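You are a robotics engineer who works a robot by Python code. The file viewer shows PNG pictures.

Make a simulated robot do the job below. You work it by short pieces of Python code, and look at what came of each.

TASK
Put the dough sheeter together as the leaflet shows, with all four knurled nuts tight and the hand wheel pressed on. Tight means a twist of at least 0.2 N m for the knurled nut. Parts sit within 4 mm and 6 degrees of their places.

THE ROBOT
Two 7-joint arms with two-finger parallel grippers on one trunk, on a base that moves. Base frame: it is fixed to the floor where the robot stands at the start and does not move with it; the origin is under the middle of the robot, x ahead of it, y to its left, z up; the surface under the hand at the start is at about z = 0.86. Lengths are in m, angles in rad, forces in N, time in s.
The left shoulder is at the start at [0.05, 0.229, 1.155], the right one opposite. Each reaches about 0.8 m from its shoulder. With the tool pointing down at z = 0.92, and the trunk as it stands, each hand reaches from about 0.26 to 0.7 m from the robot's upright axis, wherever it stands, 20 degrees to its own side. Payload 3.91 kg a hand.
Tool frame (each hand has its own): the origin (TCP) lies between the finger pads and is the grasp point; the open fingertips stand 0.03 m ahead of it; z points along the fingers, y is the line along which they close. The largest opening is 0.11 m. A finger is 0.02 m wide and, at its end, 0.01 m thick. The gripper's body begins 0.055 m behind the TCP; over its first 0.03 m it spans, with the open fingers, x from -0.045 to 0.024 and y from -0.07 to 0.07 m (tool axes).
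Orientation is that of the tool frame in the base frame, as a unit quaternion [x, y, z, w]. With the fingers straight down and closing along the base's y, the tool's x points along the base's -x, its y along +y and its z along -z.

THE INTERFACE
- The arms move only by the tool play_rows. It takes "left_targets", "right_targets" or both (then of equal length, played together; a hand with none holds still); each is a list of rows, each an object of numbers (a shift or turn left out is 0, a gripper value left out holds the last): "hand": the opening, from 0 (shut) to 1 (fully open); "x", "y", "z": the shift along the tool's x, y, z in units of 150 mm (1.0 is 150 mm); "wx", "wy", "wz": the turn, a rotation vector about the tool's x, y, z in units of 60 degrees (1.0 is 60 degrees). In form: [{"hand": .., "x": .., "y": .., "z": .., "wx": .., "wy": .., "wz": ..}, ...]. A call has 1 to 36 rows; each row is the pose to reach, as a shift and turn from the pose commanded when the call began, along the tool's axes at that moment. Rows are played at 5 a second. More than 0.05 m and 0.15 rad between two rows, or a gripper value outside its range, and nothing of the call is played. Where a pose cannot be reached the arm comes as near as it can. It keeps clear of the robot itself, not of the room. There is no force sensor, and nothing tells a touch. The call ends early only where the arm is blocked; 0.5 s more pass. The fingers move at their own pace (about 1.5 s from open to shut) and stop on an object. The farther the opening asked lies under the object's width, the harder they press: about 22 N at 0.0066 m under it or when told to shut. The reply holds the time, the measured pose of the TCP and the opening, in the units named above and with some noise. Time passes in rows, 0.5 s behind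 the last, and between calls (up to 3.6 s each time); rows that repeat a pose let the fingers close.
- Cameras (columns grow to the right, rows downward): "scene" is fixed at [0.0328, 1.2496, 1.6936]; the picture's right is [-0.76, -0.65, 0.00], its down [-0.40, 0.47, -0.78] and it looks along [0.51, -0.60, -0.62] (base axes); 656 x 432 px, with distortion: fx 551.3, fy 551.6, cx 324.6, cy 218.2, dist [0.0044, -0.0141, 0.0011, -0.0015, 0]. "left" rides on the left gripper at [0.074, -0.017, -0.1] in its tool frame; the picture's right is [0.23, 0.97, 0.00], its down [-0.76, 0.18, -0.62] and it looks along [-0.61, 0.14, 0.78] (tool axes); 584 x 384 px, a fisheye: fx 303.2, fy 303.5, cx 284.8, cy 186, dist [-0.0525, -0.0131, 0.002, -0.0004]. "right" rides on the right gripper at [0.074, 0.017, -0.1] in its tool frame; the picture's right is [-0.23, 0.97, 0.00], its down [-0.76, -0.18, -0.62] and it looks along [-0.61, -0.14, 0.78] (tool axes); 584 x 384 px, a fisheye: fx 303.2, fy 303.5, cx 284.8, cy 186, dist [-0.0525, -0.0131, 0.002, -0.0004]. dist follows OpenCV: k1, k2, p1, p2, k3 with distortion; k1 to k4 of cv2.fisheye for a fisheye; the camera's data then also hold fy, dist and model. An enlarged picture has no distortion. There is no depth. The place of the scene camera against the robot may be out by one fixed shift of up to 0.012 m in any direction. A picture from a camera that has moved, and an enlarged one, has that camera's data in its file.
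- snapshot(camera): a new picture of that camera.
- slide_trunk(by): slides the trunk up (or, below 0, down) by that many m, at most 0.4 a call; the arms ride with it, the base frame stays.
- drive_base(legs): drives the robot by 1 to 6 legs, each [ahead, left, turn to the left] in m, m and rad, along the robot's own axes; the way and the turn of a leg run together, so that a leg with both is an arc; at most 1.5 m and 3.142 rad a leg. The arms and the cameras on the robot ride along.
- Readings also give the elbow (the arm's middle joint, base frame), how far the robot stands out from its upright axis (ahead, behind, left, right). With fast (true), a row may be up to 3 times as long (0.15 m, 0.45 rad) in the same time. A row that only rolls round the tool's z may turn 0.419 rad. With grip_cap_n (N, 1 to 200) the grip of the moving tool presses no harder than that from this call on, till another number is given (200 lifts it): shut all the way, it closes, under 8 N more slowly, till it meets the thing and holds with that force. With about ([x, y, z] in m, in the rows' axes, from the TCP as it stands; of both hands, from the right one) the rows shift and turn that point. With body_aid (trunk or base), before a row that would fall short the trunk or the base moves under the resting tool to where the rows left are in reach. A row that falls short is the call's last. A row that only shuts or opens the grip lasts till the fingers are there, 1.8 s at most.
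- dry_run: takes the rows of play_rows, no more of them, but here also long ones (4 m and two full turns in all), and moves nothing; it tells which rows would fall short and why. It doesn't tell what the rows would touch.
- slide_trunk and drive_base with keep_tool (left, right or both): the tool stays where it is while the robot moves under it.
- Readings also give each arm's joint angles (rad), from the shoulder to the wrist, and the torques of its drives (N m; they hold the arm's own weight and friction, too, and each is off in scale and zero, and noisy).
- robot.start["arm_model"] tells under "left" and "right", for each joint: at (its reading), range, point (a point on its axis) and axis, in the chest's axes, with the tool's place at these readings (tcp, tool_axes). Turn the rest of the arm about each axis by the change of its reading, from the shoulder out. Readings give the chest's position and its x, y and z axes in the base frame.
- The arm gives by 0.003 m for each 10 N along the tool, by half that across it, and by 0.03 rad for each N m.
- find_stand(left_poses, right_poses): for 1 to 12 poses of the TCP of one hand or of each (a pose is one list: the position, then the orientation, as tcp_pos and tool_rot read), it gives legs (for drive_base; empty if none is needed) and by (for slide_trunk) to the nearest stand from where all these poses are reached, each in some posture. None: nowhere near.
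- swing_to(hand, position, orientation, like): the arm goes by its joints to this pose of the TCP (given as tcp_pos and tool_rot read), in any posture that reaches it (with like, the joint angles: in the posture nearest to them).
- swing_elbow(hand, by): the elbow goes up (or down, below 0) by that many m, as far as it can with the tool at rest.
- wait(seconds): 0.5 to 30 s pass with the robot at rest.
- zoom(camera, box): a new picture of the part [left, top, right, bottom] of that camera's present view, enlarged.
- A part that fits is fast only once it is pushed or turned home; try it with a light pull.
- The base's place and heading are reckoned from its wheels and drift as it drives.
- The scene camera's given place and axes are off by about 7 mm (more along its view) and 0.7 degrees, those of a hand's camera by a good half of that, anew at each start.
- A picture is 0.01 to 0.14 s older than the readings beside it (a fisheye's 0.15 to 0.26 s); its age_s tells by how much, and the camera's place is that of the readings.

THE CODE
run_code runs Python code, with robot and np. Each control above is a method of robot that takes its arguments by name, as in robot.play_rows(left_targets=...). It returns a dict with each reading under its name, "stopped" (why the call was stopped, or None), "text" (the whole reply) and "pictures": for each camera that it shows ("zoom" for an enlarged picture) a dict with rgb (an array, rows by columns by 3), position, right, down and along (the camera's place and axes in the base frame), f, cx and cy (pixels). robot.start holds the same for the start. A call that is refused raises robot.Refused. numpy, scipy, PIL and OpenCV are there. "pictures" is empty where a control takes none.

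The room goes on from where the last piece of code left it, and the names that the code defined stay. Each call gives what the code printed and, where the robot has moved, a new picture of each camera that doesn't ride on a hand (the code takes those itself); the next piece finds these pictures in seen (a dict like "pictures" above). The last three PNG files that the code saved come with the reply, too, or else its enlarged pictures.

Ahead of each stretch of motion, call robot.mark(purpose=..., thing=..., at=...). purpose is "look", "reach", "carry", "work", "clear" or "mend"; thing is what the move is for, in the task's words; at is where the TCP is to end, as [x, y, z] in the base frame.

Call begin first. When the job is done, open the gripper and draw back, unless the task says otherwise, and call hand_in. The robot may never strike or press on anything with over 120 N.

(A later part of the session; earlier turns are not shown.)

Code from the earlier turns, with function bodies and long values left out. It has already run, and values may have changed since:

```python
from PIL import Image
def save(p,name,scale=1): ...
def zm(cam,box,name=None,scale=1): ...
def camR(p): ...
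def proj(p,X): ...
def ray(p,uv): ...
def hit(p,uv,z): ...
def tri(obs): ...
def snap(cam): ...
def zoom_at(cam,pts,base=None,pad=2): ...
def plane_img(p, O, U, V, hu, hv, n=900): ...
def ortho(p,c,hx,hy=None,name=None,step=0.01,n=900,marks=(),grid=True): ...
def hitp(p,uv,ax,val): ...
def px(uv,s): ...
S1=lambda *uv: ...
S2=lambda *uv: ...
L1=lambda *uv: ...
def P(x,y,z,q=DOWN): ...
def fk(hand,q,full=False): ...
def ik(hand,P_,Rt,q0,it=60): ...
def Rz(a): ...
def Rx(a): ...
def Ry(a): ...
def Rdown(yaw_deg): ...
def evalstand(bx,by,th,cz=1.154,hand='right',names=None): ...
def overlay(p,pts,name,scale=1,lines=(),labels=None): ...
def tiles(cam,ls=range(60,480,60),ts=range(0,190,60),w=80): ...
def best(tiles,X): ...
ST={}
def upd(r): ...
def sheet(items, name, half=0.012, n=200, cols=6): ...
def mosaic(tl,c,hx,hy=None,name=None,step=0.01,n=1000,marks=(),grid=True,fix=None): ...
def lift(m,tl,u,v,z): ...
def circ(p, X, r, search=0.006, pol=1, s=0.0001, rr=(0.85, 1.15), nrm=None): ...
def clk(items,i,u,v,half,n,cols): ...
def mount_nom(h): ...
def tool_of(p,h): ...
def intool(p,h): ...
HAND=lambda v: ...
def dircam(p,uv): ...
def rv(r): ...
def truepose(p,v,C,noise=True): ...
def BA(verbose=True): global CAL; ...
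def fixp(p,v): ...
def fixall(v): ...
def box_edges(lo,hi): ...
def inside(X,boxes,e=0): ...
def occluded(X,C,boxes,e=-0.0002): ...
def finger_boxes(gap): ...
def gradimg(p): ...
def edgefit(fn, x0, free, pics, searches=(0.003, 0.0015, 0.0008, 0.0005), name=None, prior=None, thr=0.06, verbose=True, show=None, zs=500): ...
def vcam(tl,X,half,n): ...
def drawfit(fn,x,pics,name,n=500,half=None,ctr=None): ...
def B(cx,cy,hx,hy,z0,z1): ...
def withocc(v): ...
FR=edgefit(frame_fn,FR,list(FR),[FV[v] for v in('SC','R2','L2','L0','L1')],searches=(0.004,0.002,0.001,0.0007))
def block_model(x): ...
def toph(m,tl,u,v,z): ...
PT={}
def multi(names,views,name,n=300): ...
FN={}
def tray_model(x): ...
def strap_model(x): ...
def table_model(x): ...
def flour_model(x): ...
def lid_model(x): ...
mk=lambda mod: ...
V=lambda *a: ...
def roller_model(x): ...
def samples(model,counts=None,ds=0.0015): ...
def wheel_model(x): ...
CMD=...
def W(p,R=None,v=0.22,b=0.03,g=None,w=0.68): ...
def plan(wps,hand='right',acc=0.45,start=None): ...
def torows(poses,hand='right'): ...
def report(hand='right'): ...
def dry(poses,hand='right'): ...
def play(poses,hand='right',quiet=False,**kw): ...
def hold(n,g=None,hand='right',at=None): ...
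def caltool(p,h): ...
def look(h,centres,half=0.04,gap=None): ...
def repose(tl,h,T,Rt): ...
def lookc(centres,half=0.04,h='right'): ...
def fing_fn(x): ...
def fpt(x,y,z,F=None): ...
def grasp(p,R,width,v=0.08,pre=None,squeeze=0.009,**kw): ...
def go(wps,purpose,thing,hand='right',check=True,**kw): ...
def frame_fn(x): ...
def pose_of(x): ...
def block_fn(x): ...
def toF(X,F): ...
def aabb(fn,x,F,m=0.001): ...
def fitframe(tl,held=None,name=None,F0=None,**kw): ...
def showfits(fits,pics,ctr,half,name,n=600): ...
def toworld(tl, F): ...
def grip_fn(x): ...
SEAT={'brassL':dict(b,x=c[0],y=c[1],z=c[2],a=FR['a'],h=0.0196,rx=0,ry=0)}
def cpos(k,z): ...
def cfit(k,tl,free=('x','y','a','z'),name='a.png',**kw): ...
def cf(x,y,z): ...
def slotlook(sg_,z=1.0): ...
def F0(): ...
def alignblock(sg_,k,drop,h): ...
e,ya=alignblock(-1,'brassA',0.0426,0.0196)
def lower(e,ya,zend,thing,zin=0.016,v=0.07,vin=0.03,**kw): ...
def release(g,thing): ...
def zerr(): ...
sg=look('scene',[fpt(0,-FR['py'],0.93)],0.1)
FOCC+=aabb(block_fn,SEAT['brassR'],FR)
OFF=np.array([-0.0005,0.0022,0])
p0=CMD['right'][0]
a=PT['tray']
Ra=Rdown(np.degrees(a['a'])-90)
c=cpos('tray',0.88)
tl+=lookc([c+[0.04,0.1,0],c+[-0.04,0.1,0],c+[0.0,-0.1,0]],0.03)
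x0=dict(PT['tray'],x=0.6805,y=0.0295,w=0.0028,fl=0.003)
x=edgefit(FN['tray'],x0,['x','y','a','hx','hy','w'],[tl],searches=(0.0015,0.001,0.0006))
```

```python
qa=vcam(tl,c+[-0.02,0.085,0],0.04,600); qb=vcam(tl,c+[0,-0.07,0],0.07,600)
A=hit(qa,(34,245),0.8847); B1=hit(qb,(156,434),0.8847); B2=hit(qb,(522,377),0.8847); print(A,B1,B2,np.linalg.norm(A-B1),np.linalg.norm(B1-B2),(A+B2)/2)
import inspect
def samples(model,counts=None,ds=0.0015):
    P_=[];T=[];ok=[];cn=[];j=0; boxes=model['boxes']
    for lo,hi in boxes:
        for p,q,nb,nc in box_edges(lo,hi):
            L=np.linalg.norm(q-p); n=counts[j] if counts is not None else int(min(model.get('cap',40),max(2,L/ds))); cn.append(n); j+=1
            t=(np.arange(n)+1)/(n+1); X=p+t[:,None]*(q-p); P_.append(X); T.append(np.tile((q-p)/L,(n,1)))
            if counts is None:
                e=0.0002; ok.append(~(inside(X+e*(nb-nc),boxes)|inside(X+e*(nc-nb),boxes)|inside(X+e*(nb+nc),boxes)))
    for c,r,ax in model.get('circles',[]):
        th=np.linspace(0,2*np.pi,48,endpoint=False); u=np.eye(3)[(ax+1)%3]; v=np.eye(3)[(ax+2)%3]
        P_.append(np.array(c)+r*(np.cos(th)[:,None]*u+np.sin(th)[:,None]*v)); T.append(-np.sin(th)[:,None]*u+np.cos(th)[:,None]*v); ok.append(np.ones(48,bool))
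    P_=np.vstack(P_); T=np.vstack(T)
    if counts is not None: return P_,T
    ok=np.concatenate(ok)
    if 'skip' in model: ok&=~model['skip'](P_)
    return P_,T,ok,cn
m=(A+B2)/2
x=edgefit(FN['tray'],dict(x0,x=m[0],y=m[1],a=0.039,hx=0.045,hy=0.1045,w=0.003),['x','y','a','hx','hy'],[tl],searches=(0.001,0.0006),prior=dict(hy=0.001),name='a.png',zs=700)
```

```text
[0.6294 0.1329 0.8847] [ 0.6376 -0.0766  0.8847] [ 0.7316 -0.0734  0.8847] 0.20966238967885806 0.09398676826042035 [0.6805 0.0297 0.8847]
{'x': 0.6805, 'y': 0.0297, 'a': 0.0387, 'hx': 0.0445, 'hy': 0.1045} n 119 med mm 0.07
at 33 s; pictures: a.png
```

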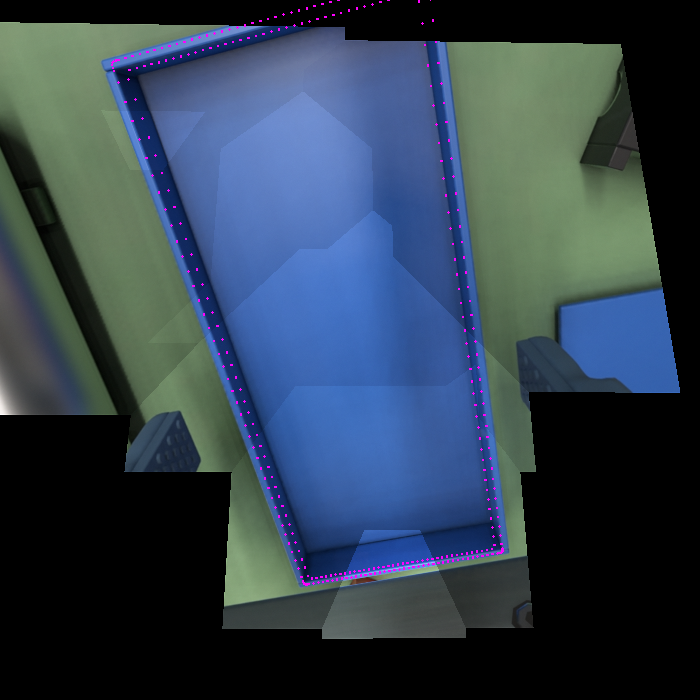

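```python
PT['tray'].update(hx=0.047,hy=0.1048,w=0.003,fl=0.003,h=0.0197); TRAYC=dict(PT['tray'],x=0.6805,y=0.0297,a=0.039)
sg=look('scene',[fpt(0,FR['py'],0.93),fpt(0,-FR['py'],0.93),fpt(-0.09,0,0.92)],0.1)
Fs=fitframe(sg); sgw=toworld(sg,Fs)
def inframe(fn):
    def f(x):
        m,R,t=fn(x); m=dict(m); _,RF_,tF=frame_fn(FR); oc=list(m.get('occ',[]))
        for lo,hi in frame_fn(FR)[0]['boxes']:
            cs=(np.array([[a,b_,c_] for a in(lo[0],hi[0]) for b_ in(lo[1],hi[1]) for c_ in(lo[2],hi[2])])@RF_.T+tF-t)@R; oc.append((cs.min(0),cs.max(0)))
        m['occ']=oc; return m,R,t
    return f
for k,s_ in(('brassL',1),('brassR',-1)):
    x=edgefit(inframe(block_fn),SEAT[k],['x','y','a'],[sgw],searches=(0.0015,0.001,0.0006)); print(k,toF([x['x'],x['y'],x['z']],FR)); SEAT[k]=x
im=Image.new('RGB',(1200,600))
for i,k in enumerate(('brassL','brassR')):
    showfits([(inframe(block_fn),SEAT[k]),(frame_fn,FR)],[sgw],[SEAT[k]['x'],SEAT[k]['y'],0.916],0.032,'a.png',600); im.paste(Image.open('a.png'),(600*i,0))
im.save('a.png')
x=edgefit(FN['tray'],dict(PT['tray']),['x','y','a','hx','hy','h'],V('SC','R1','R2'),searches=(0.001,0.0006))
```

```text
{'x': 0.5078, 'y': 0.434, 'a': -0.0118, 'dz': 0.0002, 'rx': -0.0012, 'ry': -0.0019} n 1649 med mm 0.20
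{'x': 0.51, 'y': 0.5513, 'a': -0.012} n 138 med mm 0.12
brassL [0.0004 0.1175 0.9062]
{'x': 0.5069, 'y': 0.3144, 'a': -0.0226} n 135 med mm 0.12
brassR [ 0.0002 -0.1195  0.9062]
{'x': 0.6822, 'y': 0.0265, 'a': 0.0411, 'hx': 0.0471, 'hy': 0.1042, 'h': 0.0194} n 1156 med mm 0.15
at 33 s; pictures: a.png
```

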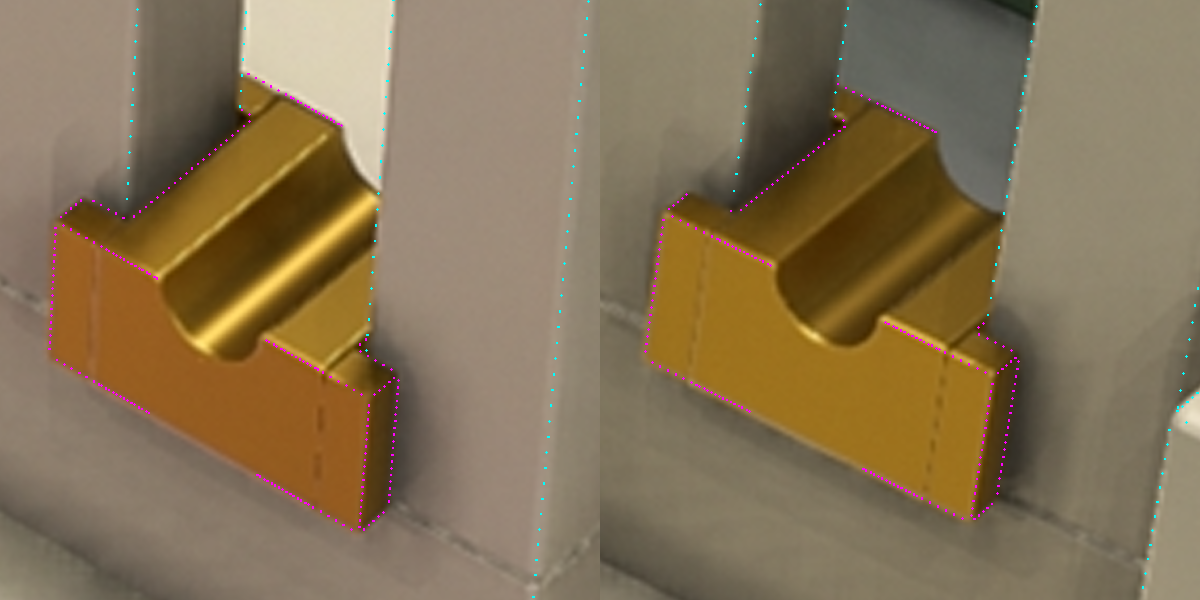

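```python
PT['tray'].update(hy=0.1045); TRAYC['hy']=0.1045
def setheld(Rp,tp):
    p,R,_=CMD['right']; return (R.T@Rp,R.T@(np.array(tp)-p))
def toolfor(rel,Rp,tp):
    R=Rp@rel[0].T; return np.array(tp)-R@rel[1],R
def partpose(F,y,z,th=0,x=0):
    _,R,t=frame_fn(F); return R@Rx(th),R@np.array([x,y,z])+t
gp=np.array([TRAYC['x'],TRAYC['y'],0.9005])+Rz(0.04)@[0,-0.005,0]
grasp(gp,Rdown(np.degrees(0.04)-90),0.094)
assert 0.090<ST['right_finger_gap']<0.096
REL=setheld(Rz(0.04),[TRAYC['x'],TRAYC['y'],0.865]); th=np.radians(20); p0=CMD['right'][0]
A1=toolfor(REL,*partpose(F0(),0.004,1.075,th)); A2=toolfor(REL,*partpose(F0(),0.0045,0.998,th))
go([W(p0+[0,0,0.07],v=0.15,b=0.04),W([0.645,0.33,1.09],Rx(np.radians(12))@Rdown(-90),b=0.07),W(*A1,b=0.025),W(*A2,v=0.08)],'carry','blue tray')
save(snap('right'),'a.png',1.7)
```

```text
t 35.4 tcp [0.6803 0.0256 0.9014] err mm [-0.4  0.9  0.9] mrad [-1.5  4.2 -0.4] gap 0.0937 q [1.347, 1.08, -1.822, 1.468, -1.634, 1.117, -0.902] tau [9.83, 3.03, 4.21, 0.59, 0.26, -0.03, -0.13] cz 1.266 stopped None
t 40.5 tcp [0.5075 0.4251 1.0304] err mm [-0.   1.4  0.8] mrad [-0.9 -0.2  4.9] gap 0.0937 q [1.555, 0.379, -1.724, 1.855, -1.71, 1.084, 0.239] tau [14.06, 0.92, 6.46, 0.75, 0.17, -0.46, -0.11] cz 1.2605 stopped None
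at 40 s; pictures: scene, a.png
```

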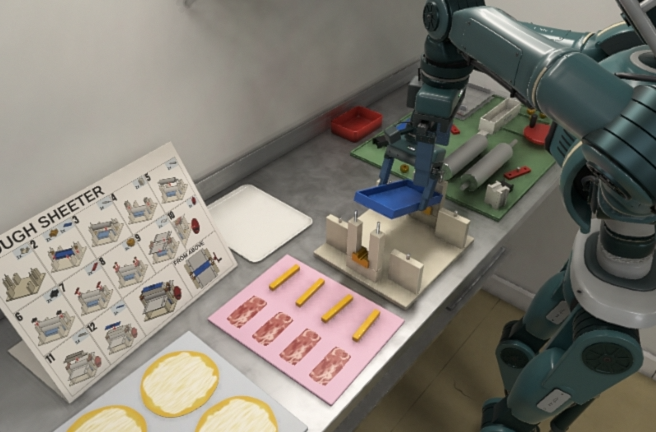

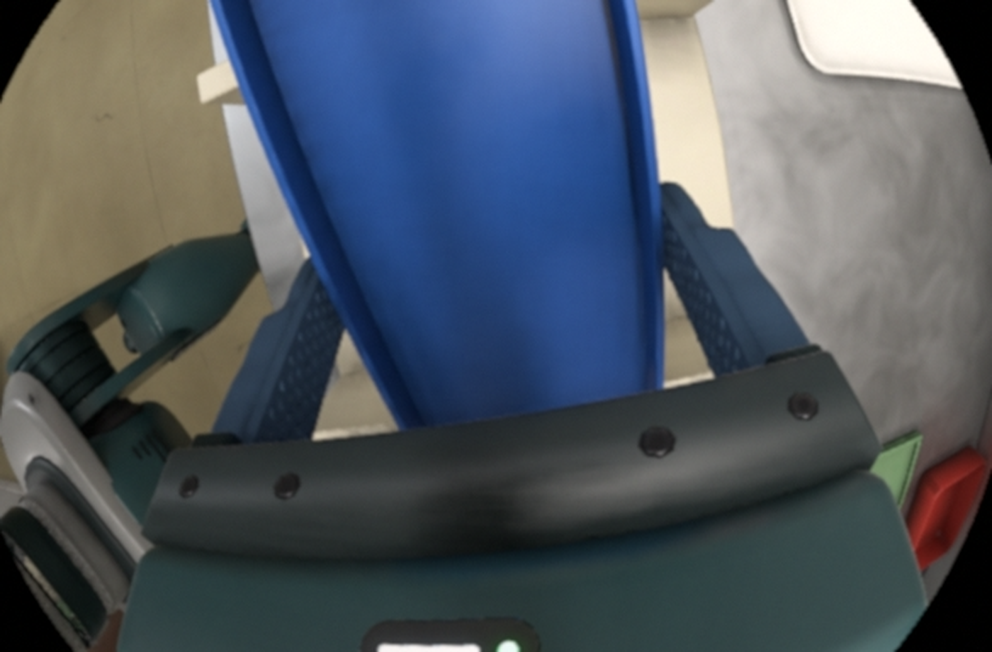

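```python
def rightocc(): return (CMD['right'][0]-OFF,CMD['right'][1],ST['right_finger_gap'])
def lookw(cam,centres,half,held=None):
    tl=look(cam,centres,half)
    for p in tl: p['occ']=rightocc()
    if cam=='left' and 'LPOSE' in globals():
        tl=repose(tl,'left',*LPOSE)
        for p in tl: p['occ']=rightocc()
    F=fitframe(tl,held,verbose=True,searches=(0.003,0.0015,0.0008,0.0006)); out=toworld(tl,F)
    for p in out: p['occ']=rightocc()
    return out
c=fpt(0,0.0045,0.998); tx=dict(PT['tray'],x=c[0],y=c[1],z=c[2],a=FR['a'],rx=th,ry=0)
FN['tray']=lambda x:(tray_model(x),*pose_of(x))
sg=lookw('scene',[fpt(0,0.09,1.0),fpt(0,-0.09,0.96),fpt(-0.09,0,0.92),fpt(0.06,0.1,0.92)],0.1,(FN['tray'],tx))
lg=lookw('left',[fpt(0,0.1,1.02),fpt(0,-0.1,0.97),fpt(-0.08,0.09,0.94),fpt(-0.08,-0.09,0.94),fpt(0,0,1.0),fpt(0.08,-0.09,0.94)],0.06,(FN['tray'],tx))
tx=edgefit(FN['tray'],tx,['x','y','z','a','rx','ry'],[sg,lg],searches=(0.003,0.0015,0.001,0.0006))
print(toF([tx['x'],tx['y'],tx['z']],FR),np.degrees(tx['rx']))
showfits([(FN['tray'],tx),(frame_fn,FR)],[sg,lg],fpt(0,0,0.99),0.13,'a.png',800)
```

```text
{'x': 0.5075, 'y': 0.4346, 'a': -0.011, 'dz': 0.0009, 'rx': -0.002, 'ry': -0.0026} n 1139 med mm 0.20
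{'x': 0.5081, 'y': 0.4364, 'a': -0.0109, 'dz': 0.003, 'rx': -0.0023, 'ry': 0.001} n 1072 med mm 0.14
{'x': 0.5077, 'y': 0.4396, 'z': 0.9983, 'a': -0.0129, 'rx': 0.3476, 'ry': -0.0018} n 801 med mm 0.13
[-0.0006  0.0058  0.9983] 19.91747590240485
at 40 s; pictures: a.png
```

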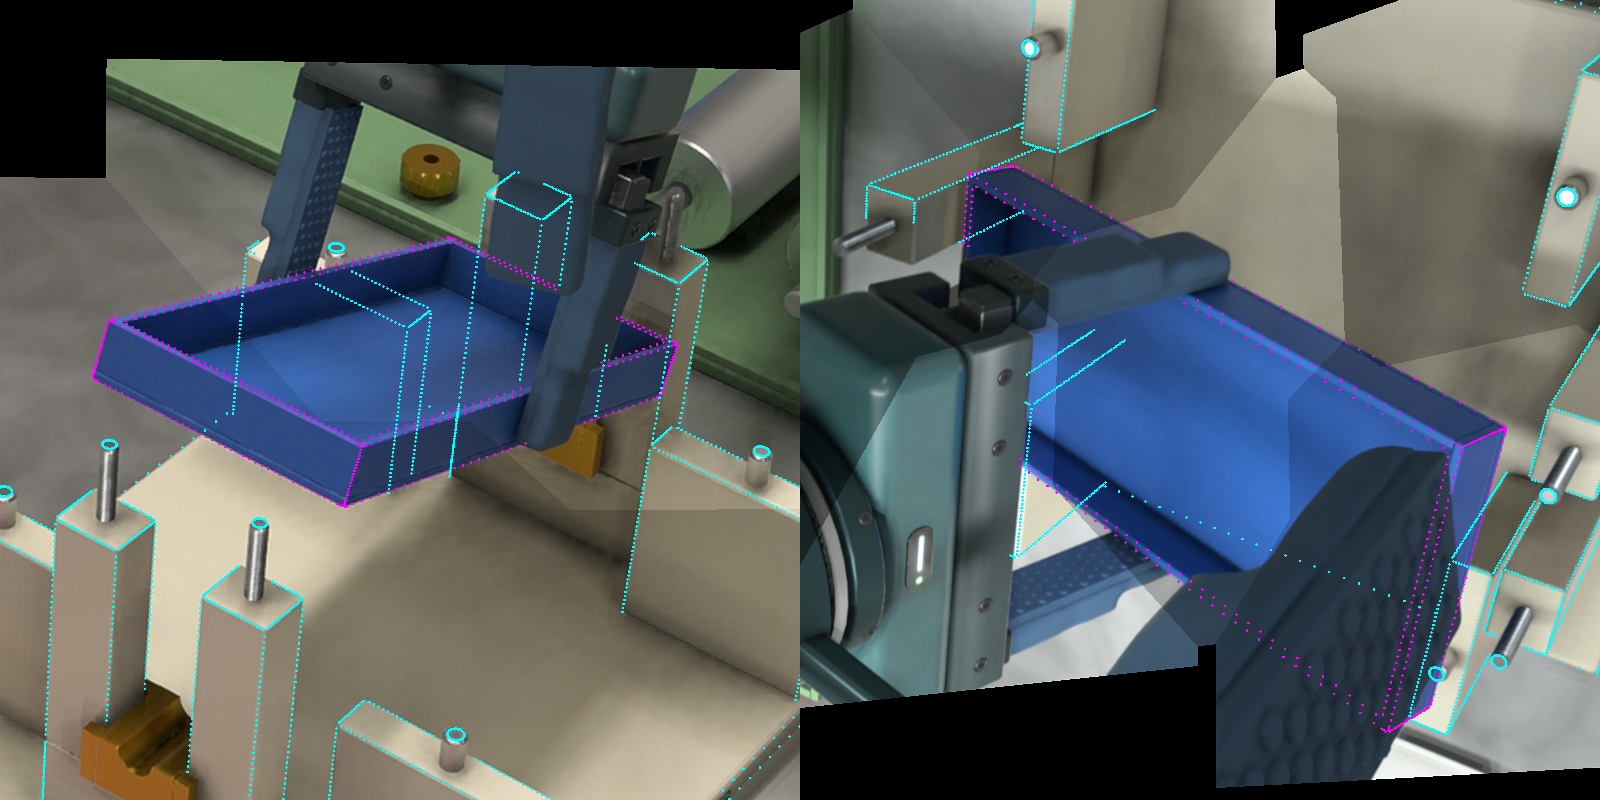

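```python
def relfrom(x):
    Rp,tp=pose_of(x); _,R1_,t1=frame_fn(FR); _,R2_,t2=frame_fn(F0()); Q=R2_@R1_.T
    return setheld(Q@Rp,Q@(tp-t1)+t2)
REL=relfrom(tx)
def traypose(thd,ylow,zlow):
    t=np.radians(thd); return toolfor(REL,*partpose(F0(),ylow+0.1045*np.cos(t)+0.0197*np.sin(t),zlow+0.1045*np.sin(t),t))
go([W(*traypose(20,-0.0995,0.945),v=0.07,b=0.005),W(*traypose(20,-0.0995,0.878),v=0.06,b=0.004),W(*traypose(19,-0.1045,0.8735),v=0.03,b=0.002),W(*traypose(16.5,-0.1075,0.8725),v=0.03)],'carry','blue tray')
t_=np.radians(16.5); c=fpt(0,-0.1075+0.1045*np.cos(t_)+0.0197*np.sin(t_),0.8725+0.1045*np.sin(t_)); tx=dict(tx,x=c[0],y=c[1],z=c[2],rx=t_)
sg=lookw('scene',[fpt(0,0.09,0.95),fpt(0,-0.09,0.92),fpt(-0.09,0,0.92)],0.1,(FN['tray'],tx))
lg=lookw('left',[fpt(0,0.1,0.96),fpt(0,-0.1,0.92),fpt(-0.08,0.09,0.94),fpt(-0.08,-0.09,0.94),fpt(0,0,0.92),fpt(0.08,-0.09,0.94)],0.06,(FN['tray'],tx))
t2=edgefit(inframe(FN['tray']),tx,['x','y','z','a','rx','ry'],[sg,lg],searches=(0.002,0.0015,0.001,0.0006))
print([round((t2[k]-tx[k])*1e3,1) for k in('x','y','z','a','rx','ry')])
showfits([(inframe(FN['tray']),t2)],[sg,lg],fpt(0,0,0.92),0.13,'a.png',800)
```

```text
t 42.7 tcp [0.5076 0.42   0.9357] err mm [-0.4  1.9  1.2] mrad [1.6 2.7 1.3] gap 0.0937 q [1.414, 0.325, -1.852, 1.742, -1.854, 0.991, 0.234] tau [11.82, 1.25, 3.98, 1.36, 0.25, 0.06, -0.17] cz 1.2621 stopped None
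{'x': 0.5077, 'y': 0.4343, 'a': -0.0119, 'dz': 0.0007, 'rx': -0.0015, 'ry': -0.0014} n 1143 med mm 0.16
{'x': 0.508, 'y': 0.4369, 'a': -0.0111, 'dz': 0.0032, 'rx': -0.0027, 'ry': 0.0001} n 948 med mm 0.13
{'x': 0.5101, 'y': 0.4312, 'z': 0.9015, 'a': -0.0126, 'rx': 0.2868, 'ry': -0.0113} n 207 med mm 0.14
[np.float64(1.9), np.float64(-1.0), np.float64(-0.7), np.float64(0.3), np.float64(-1.2), np.float64(-9.5)]
at 43 s; pictures: scene, a.png
```

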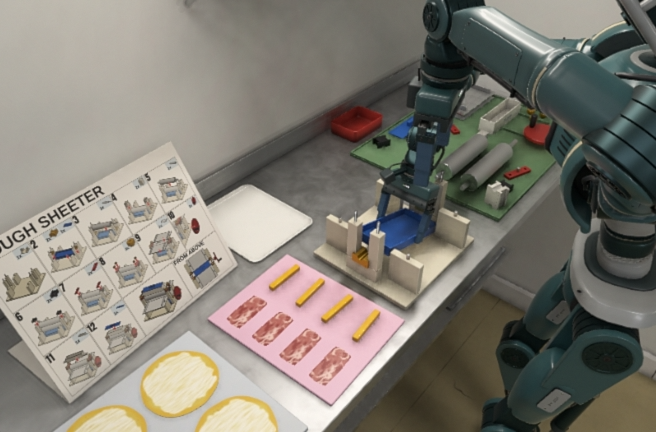

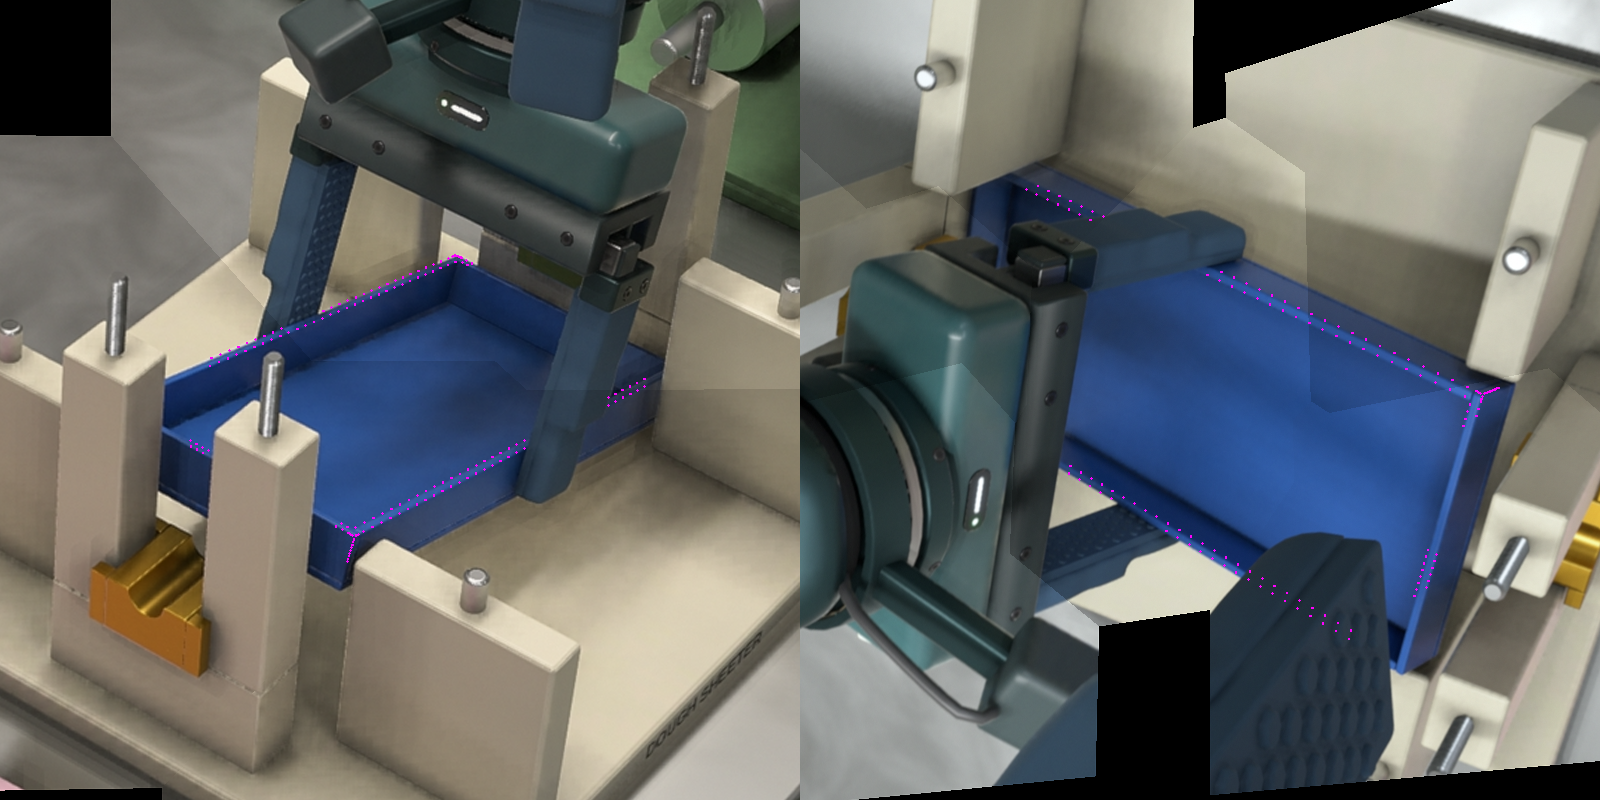

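```python
def occluded(X,C,boxes,e=-0.0002):
    k=np.zeros(len(X),bool)
    for bx in boxes:
        lo,hi=bx[:2]; Y,D=(X@bx[2]+bx[3],C@bx[2]+bx[3]) if len(bx)>2 else (X,C)
        d=D-Y; d=np.where(np.abs(d)<1e-9,1e-9,d)
        t1=(np.array(lo)-e-Y)/d; t2=(np.array(hi)+e-Y)/d; a=np.minimum(t1,t2).max(1); b=np.maximum(t1,t2).min(1); k|=(b>np.maximum(a,0))&(a<1)
    return k
def inframe(fn,F=None,extra=False):
    fm,RF_,tF=frame_fn(dict(F or FR,occ=[])); bxs=fm['boxes']+(fm['occ'] if extra else fm['occ'][len(FOCC):])
    def f(x):
        m,R,t=fn(x); m=dict(m); Q=R.T@RF_; s=(t-tF)@RF_
        m['occ']=list(m.get('occ',[]))+[(b_[0],b_[1],Q,s) for b_ in bxs]; return m,R,t
    return f
t2=edgefit(inframe(FN['tray']),tx,['x','y','z','a','rx','ry'],[sg,lg],searches=(0.0015,0.001,0.0006))
print([round(float(t2[k]-tx[k])*1e3,1) for k in('x','y','z','a','rx','ry')])
showfits([(inframe(FN['tray']),t2)],[sg,lg],fpt(0,0,0.92),0.13,'a.png',800)
```

```text
{'x': 0.5097, 'y': 0.4313, 'z': 0.9021, 'a': -0.0125, 'rx': 0.2862, 'ry': -0.0043} n 540 med mm 0.14
[1.6, -0.8, -0.1, 0.5, -1.8, -2.6]
at 43 s; pictures: a.png
```

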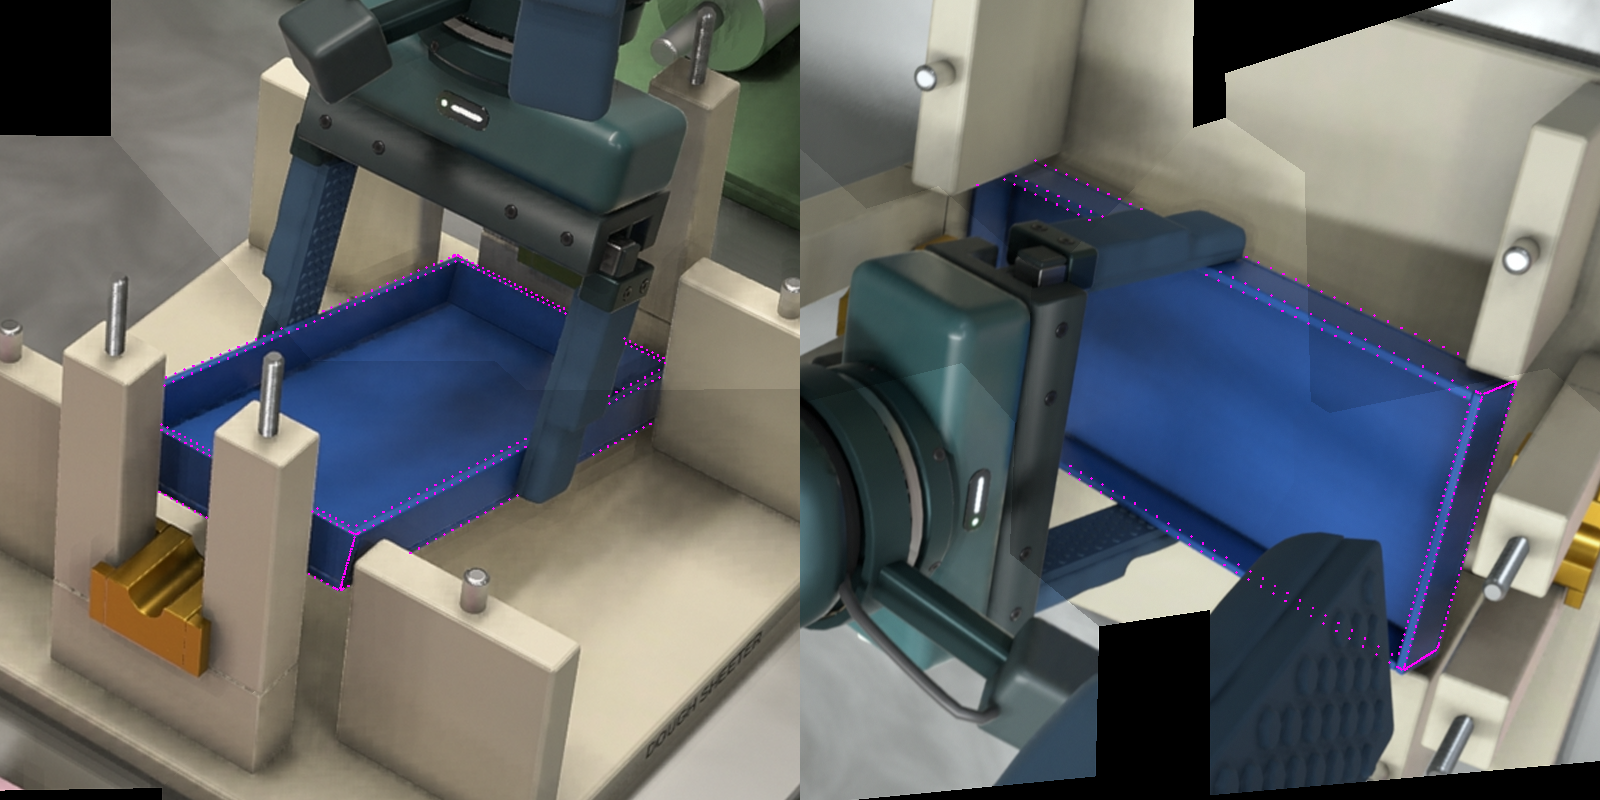

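```python
REL=relfrom(dict(tx,x=tx['x']+0.001,y=tx['y']-0.0004))
wps=[W(*traypose(t,-0.1077,0.8725),v=0.03,w=0.17,b=0) for t in (14,11,8,5,2.5)]
wps+=[W(*toolfor(REL,*partpose(F0(),-0.0005,0.8725,np.radians(0.5))),v=0.02,w=0.17,b=0.001),W(*toolfor(REL,*partpose(F0(),0,0.8704,0)),v=0.02,w=0.17)]
go(wps,'carry','blue tray')
c=fpt(0,0,0.8705); tx=dict(tx,x=c[0],y=c[1],z=c[2],rx=0,ry=0,a=FR['a'])
sg=lookw('scene',[fpt(0,0.09,0.93),fpt(0,-0.09,0.9),fpt(-0.09,0,0.92)],0.1,(FN['tray'],tx))
lg=lookw('left',[fpt(0,0.1,0.92),fpt(0,-0.1,0.9),fpt(-0.08,0.09,0.94),fpt(-0.08,-0.09,0.94),fpt(0,0,0.9),fpt(0.08,-0.09,0.94)],0.06,(FN['tray'],tx))
t2=edgefit(inframe(FN['tray']),tx,['x','y','z','a','rx','ry'],[sg,lg],searches=(0.002,0.0015,0.001,0.0006))
print([round(float(t2[k]-tx[k])*1e3,1) for k in('x','y','z','a','rx','ry')])
showfits([(inframe(FN['tray']),t2)],[sg,lg],fpt(0,0,0.9),0.14,'a.png',800)
```

```text
t 45.0 tcp [0.5067 0.4319 0.9096] err mm [-0.3  1.9  3.7] mrad [2.8 5.4 0.7] gap 0.0937 q [1.403, 0.099, -1.894, 1.48, -1.714, 1.215, 0.166] tau [12.04, -0.49, 3.99, 0.29, 0.02, -0.21, -0.03] cz 1.2618 stopped None
{'x': 0.5076, 'y': 0.4344, 'a': -0.0119, 'dz': 0.0008, 'rx': -0.0015, 'ry': -0.002} n 1167 med mm 0.18
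{'x': 0.5067, 'y': 0.4353, 'a': -0.0104, 'dz': -0.0004, 'rx': 0.0, 'ry': 0.0024} n 1133 med mm 0.14
{'x': 0.5077, 'y': 0.4335, 'z': 0.8728, 'a': -0.0138, 'rx': -0.0076, 'ry': -0.0038} n 318 med mm 0.13
[-0.5, -0.4, 2.3, -1.7, -7.6, -3.8]
at 45 s; pictures: scene, a.png
```

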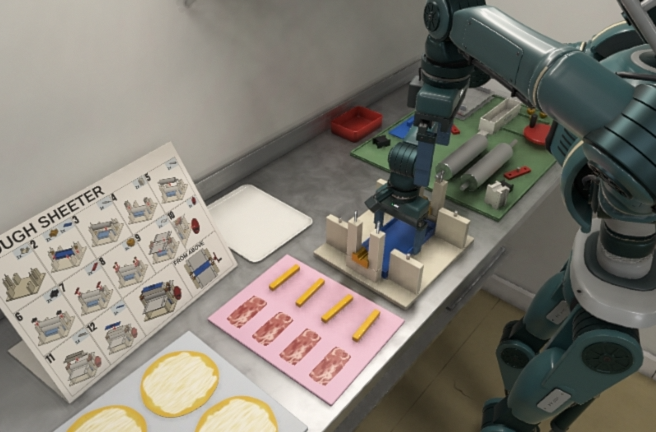

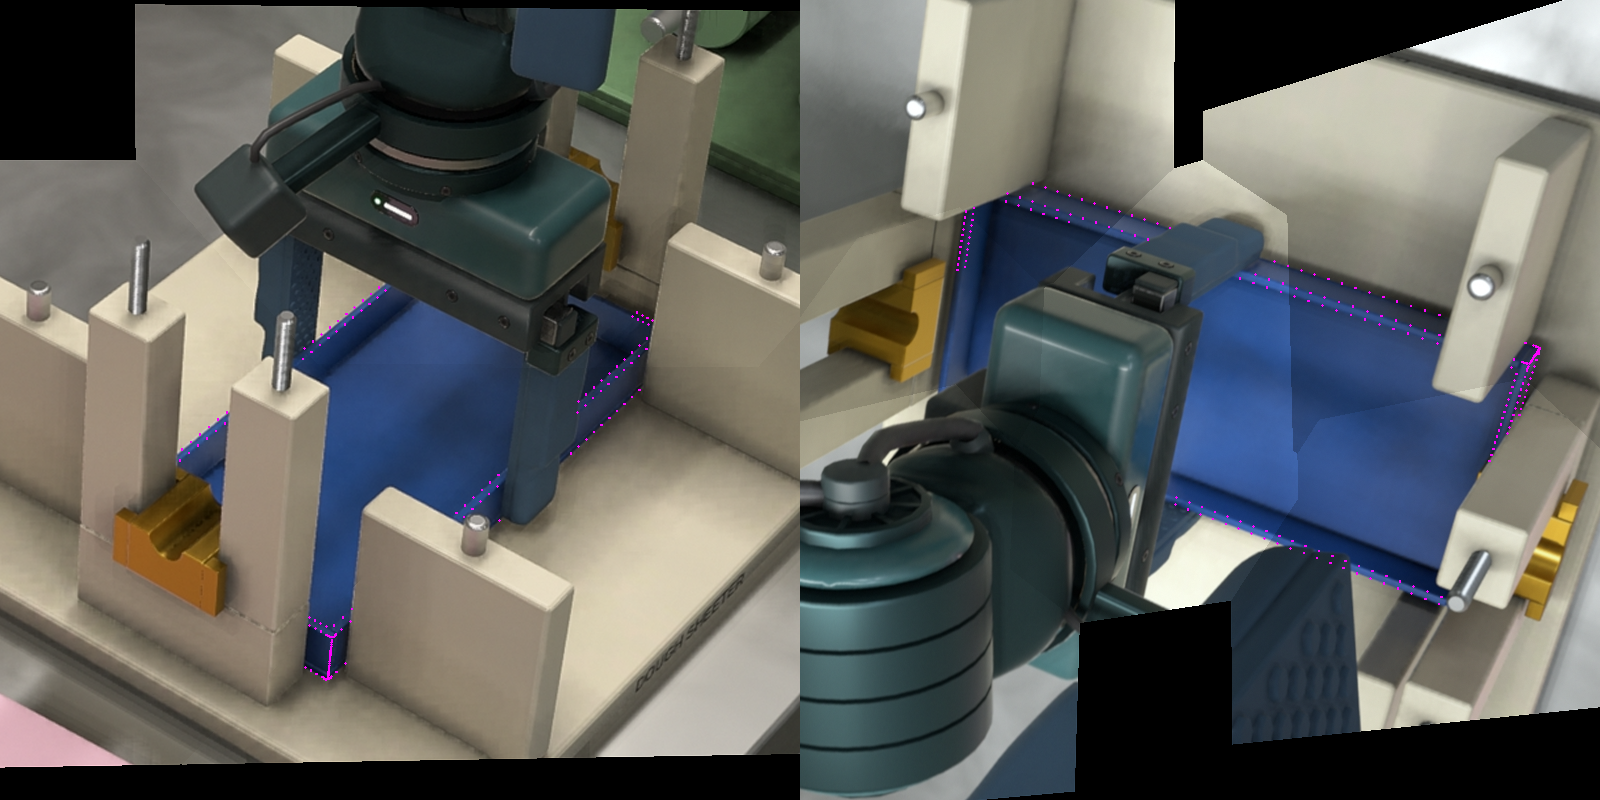

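```python
release(0.104,'blue tray')
SEAT['tray']=tx
p0=CMD['right'][0]; a=PT['rollL']; Ra=Rdown(np.degrees(a['a'])-90)
go([W([p0[0],p0[1],1.10],Ra,v=0.2,b=0.04),W([0.51,0.25,1.095],g=0.08,b=0.06),W(cpos('rollL',1.01)+[0.005,0.02,0],g=0.062,b=0.04),W(cpos('rollL',0.962),v=0.15)],'reach','lower roller')
c=cpos('rollL',0.89); tl=lookc([c+[0,0.09,0],c+[0,-0.1,0],c+[0,0.03,0],c+[0,-0.04,0]],0.05)
sg=lookw('scene',[fpt(0,0.09,0.93),fpt(0,-0.09,0.9),fpt(-0.09,0,0.92)],0.1,(FN['tray'],tx))
lg=lookw('left',[fpt(0,0.1,0.92),fpt(0,-0.1,0.9),fpt(-0.08,0.09,0.94),fpt(-0.08,-0.09,0.94),fpt(0,0,0.9),fpt(0.08,-0.09,0.94)],0.06,(FN['tray'],tx))
t2=edgefit(inframe(FN['tray']),dict(tx,z=0.872),['x','y','z','a'],[sg,lg],searches=(0.002,0.0015,0.001,0.0006)); print('tray',toF([t2['x'],t2['y'],t2['z']],FR))
showfits([(inframe(FN['tray']),t2)],[sg,lg],fpt(0,0,0.9),0.14,'a.png',700)
save(snap('right'),'b.png',1.5)
```

```text
t 45.6 tcp [0.5075 0.4318 0.9062] err mm [0.5 1.8 0.3] mrad [-2.8  2.6  2.1] gap 0.1034 q [1.4, 0.094, -1.899, 1.475, -1.717, 1.218, 0.169] tau [13.68, -0.69, 4.62, 0.96, 0.06, -0.28, -0.08] cz 1.2615 stopped None
t 49.7 tcp [0.4893 0.0301 0.9612] err mm [-1.7  0.9 -0.8] mrad [4.2 1.4 0.6] gap 0.0623 q [1.459, 1.552, -1.911, 2.32, -1.89, 1.243, -0.449] tau [5.46, 1.82, 4.17, 2.14, 0.22, -0.03, -0.03] cz 1.262 stopped None
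{'x': 0.5078, 'y': 0.4341, 'a': -0.0117, 'dz': 0.0003, 'rx': -0.0007, 'ry': -0.0015} n 1519 med mm 0.14
{'x': 0.5076, 'y': 0.4357, 'a': -0.0099, 'dz': -0.0003, 'rx': -0.0029, 'ry': 0.0018} n 1354 med mm 0.14
{'x': 0.5078, 'y': 0.4334, 'z': 0.8727, 'a': -0.0164} n 370 med mm 0.17
tray [-0.0004 -0.0004  0.8727]
at 50 s; pictures: scene, a.png, b.png
```

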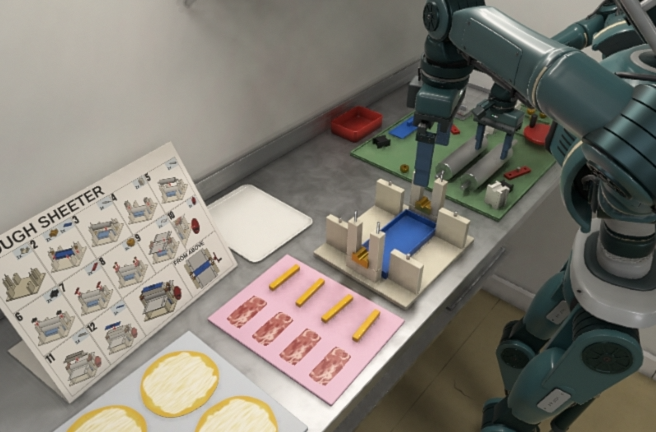

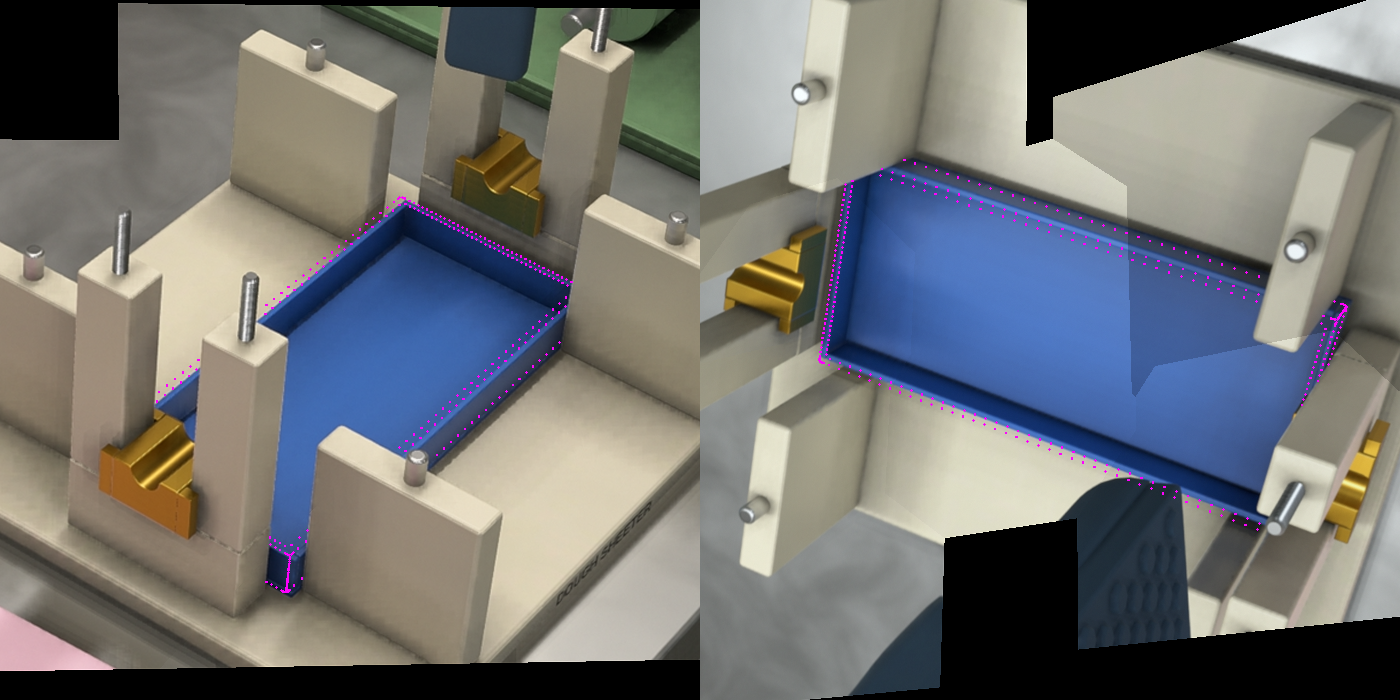

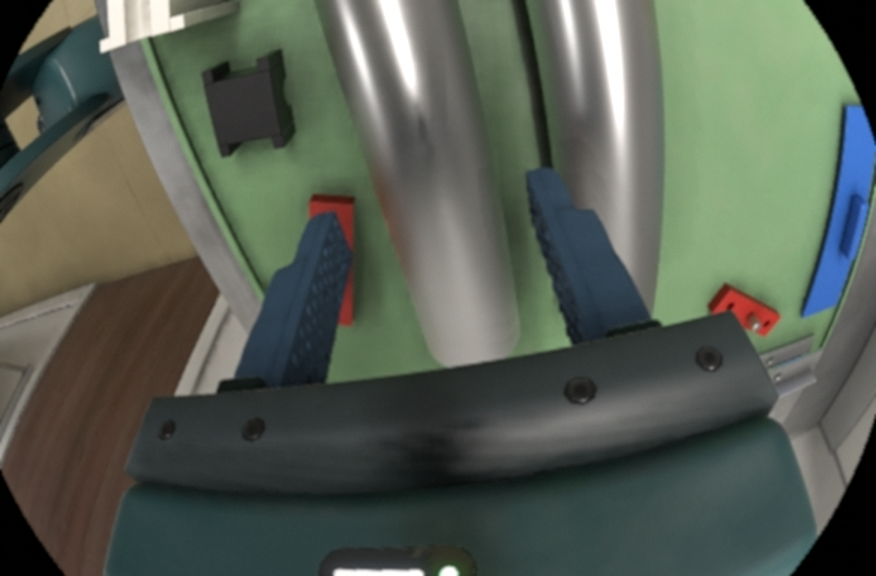

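```python
_samples0=samples
def samples(model,counts=None,ds=0.0015):
    out=list(_samples0(model,counts,ds))
    for p,q,n in model.get('lines',[]):
        p=np.array(p,float);q=np.array(q,float); t=(np.arange(n)+.5)/n
        out[0]=np.vstack([out[0],p+t[:,None]*(q-p)]); out[1]=np.vstack([out[1],np.tile((q-p)/np.linalg.norm(q-p),(n,1))])
        if counts is None: out[2]=np.r_[out[2],np.ones(n,bool)]
    return tuple(out)
def sil(C,r,y0,y1,n=30):
    d=np.hypot(C[0],C[2]); a=np.arctan2(C[2],C[0]); b_=np.arccos(r/d)
    return [((r*np.cos(t),y0,r*np.sin(t)),(r*np.cos(t),y1,r*np.sin(t)),n) for t in(a+b_,a-b_)]
def rollfn(C):
    def f(x):
        m=roller_model(x); R,t=pose_of(x); c=R.T@(C-t)
        m['lines']=sil(c,x['r']+0.0002,-x['l']+.003,x['l']-.003,50)+sil(c,0.006,x['l']+.002,x['e1']-.002,15)+sil(c,0.006,-x['e2']+.002,-x['l']-.002,15)
        return m,R,t
    return f
for k in('rollL','rollU'): PT[k].update(r=0.0248,l=0.1007,sr=0.0056,z=0.8895)
FN['rollL']=rollfn(tl[0]['position']); x=cfit('rollL',tl,('x','y','a'))
```

```text
{'x': 0.4892, 'y': 0.0289, 'a': -0.0015} n 87 med mm 0.13
shift mm [-1.7 -0.2  0.   4.8]
at 50 s; pictures: a.png
```

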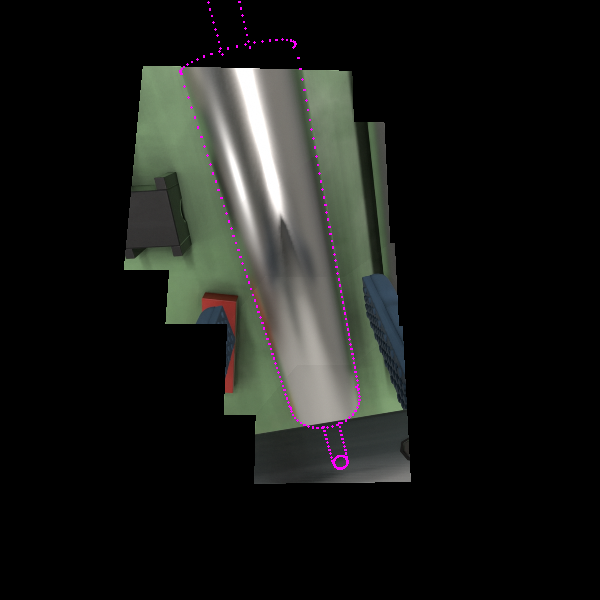

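```python
RC=dict(PT['rollL'],x=0.4895,y=0.0293,a=-0.004)
grasp([RC['x'],RC['y']-0.002,0.9055],Rdown(np.degrees(RC['a'])-90),0.0496)
assert 0.046<ST['right_finger_gap']<0.052
REL=setheld(*pose_of(RC)); p0=CMD['right'][0]
A1=toolfor(REL,*partpose(F0(),0,1.072)); A2=toolfor(REL,*partpose(F0(),0,0.962))
go([W(p0+[0.003,0,0.08],v=0.12,b=0.04),W([0.505,0.12,1.09],v=0.2,b=0.06),W(*A1,v=0.2,b=0.025),W(*A2,v=0.1)],'carry','lower roller')
def rolllook(k,z):
    c=fpt(0,0,z); rx=dict(PT[k],x=c[0],y=c[1],z=c[2],a=FR['a'],rx=0,ry=0); held=(lambda x:(roller_model(x),*pose_of(x)),rx)
    sg=lookw('scene',[fpt(0,0.1,z),fpt(0,-0.11,z),fpt(-0.09,0,0.92)],0.1,held)
    lg=lookw('left',[fpt(0,0.11,z),fpt(0,-0.11,z),fpt(0,-0.16,z),fpt(-0.08,0.09,0.94),fpt(-0.08,-0.09,0.94),fpt(0,0,z),fpt(0.08,-0.09,0.94)],0.05,held)
    return rx,sg,lg
def multifit(fns,x0,free,pics,searches=(0.002,0.0012,0.0007),**kw):
    # one model function per view: alternate via a joint wrapper
    def f(x):
        ms=[fn(x) for fn in fns]; m=dict(ms[0][0]); m['lines']=sum([k[0].get('lines',[]) for k in ms],[]); return m,ms[0][1],ms[0][2]
    return edgefit(f,x0,free,pics,searches=searches,**kw)
rx,sg,lg=rolllook('rollL',0.962)
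fs,fl=inframe(rollfn(sg[0]['position'])),inframe(rollfn(lg[0]['position']))
showfits([[(fs,rx)],[(fl,rx)]],[sg,lg],fpt(0,-0.01,0.96),0.17,'a.png',850)
```

```text
t 51.7 tcp [0.4898 0.0278 0.9052] err mm [ 0.3  0.5 -0.3] mrad [ 4.2 -1.4 -1.7] gap 0.0498 q [1.417, 1.457, -2.077, 2.22, -2.025, 1.066, -0.386] tau [4.8, 1.88, 3.26, 2.91, 0.64, -0.06, -0.13] cz 1.2642 stopped None
t 56.5 tcp [0.5092 0.4359 0.9779] err mm [ 1.5  1.9 -0.1] mrad [-2.8  2.8  3.6] gap 0.0498 q [1.51, 0.12, -1.803, 1.553, -1.628, 1.332, 0.18] tau [18.18, -0.15, 9.13, 0.74, 0.23, -0.09, -0.1] cz 1.2629 stopped None
{'x': 0.5077, 'y': 0.4343, 'a': -0.0121, 'dz': 0.0006, 'rx': -0.0021, 'ry': -0.0021} n 1251 med mm 0.20
{'x': 0.5087, 'y': 0.4352, 'a': -0.0122, 'dz': 0.001, 'rx': -0.0017, 'ry': 0.0013} n 1033 med mm 0.15
at 57 s; pictures: scene, a.png
```

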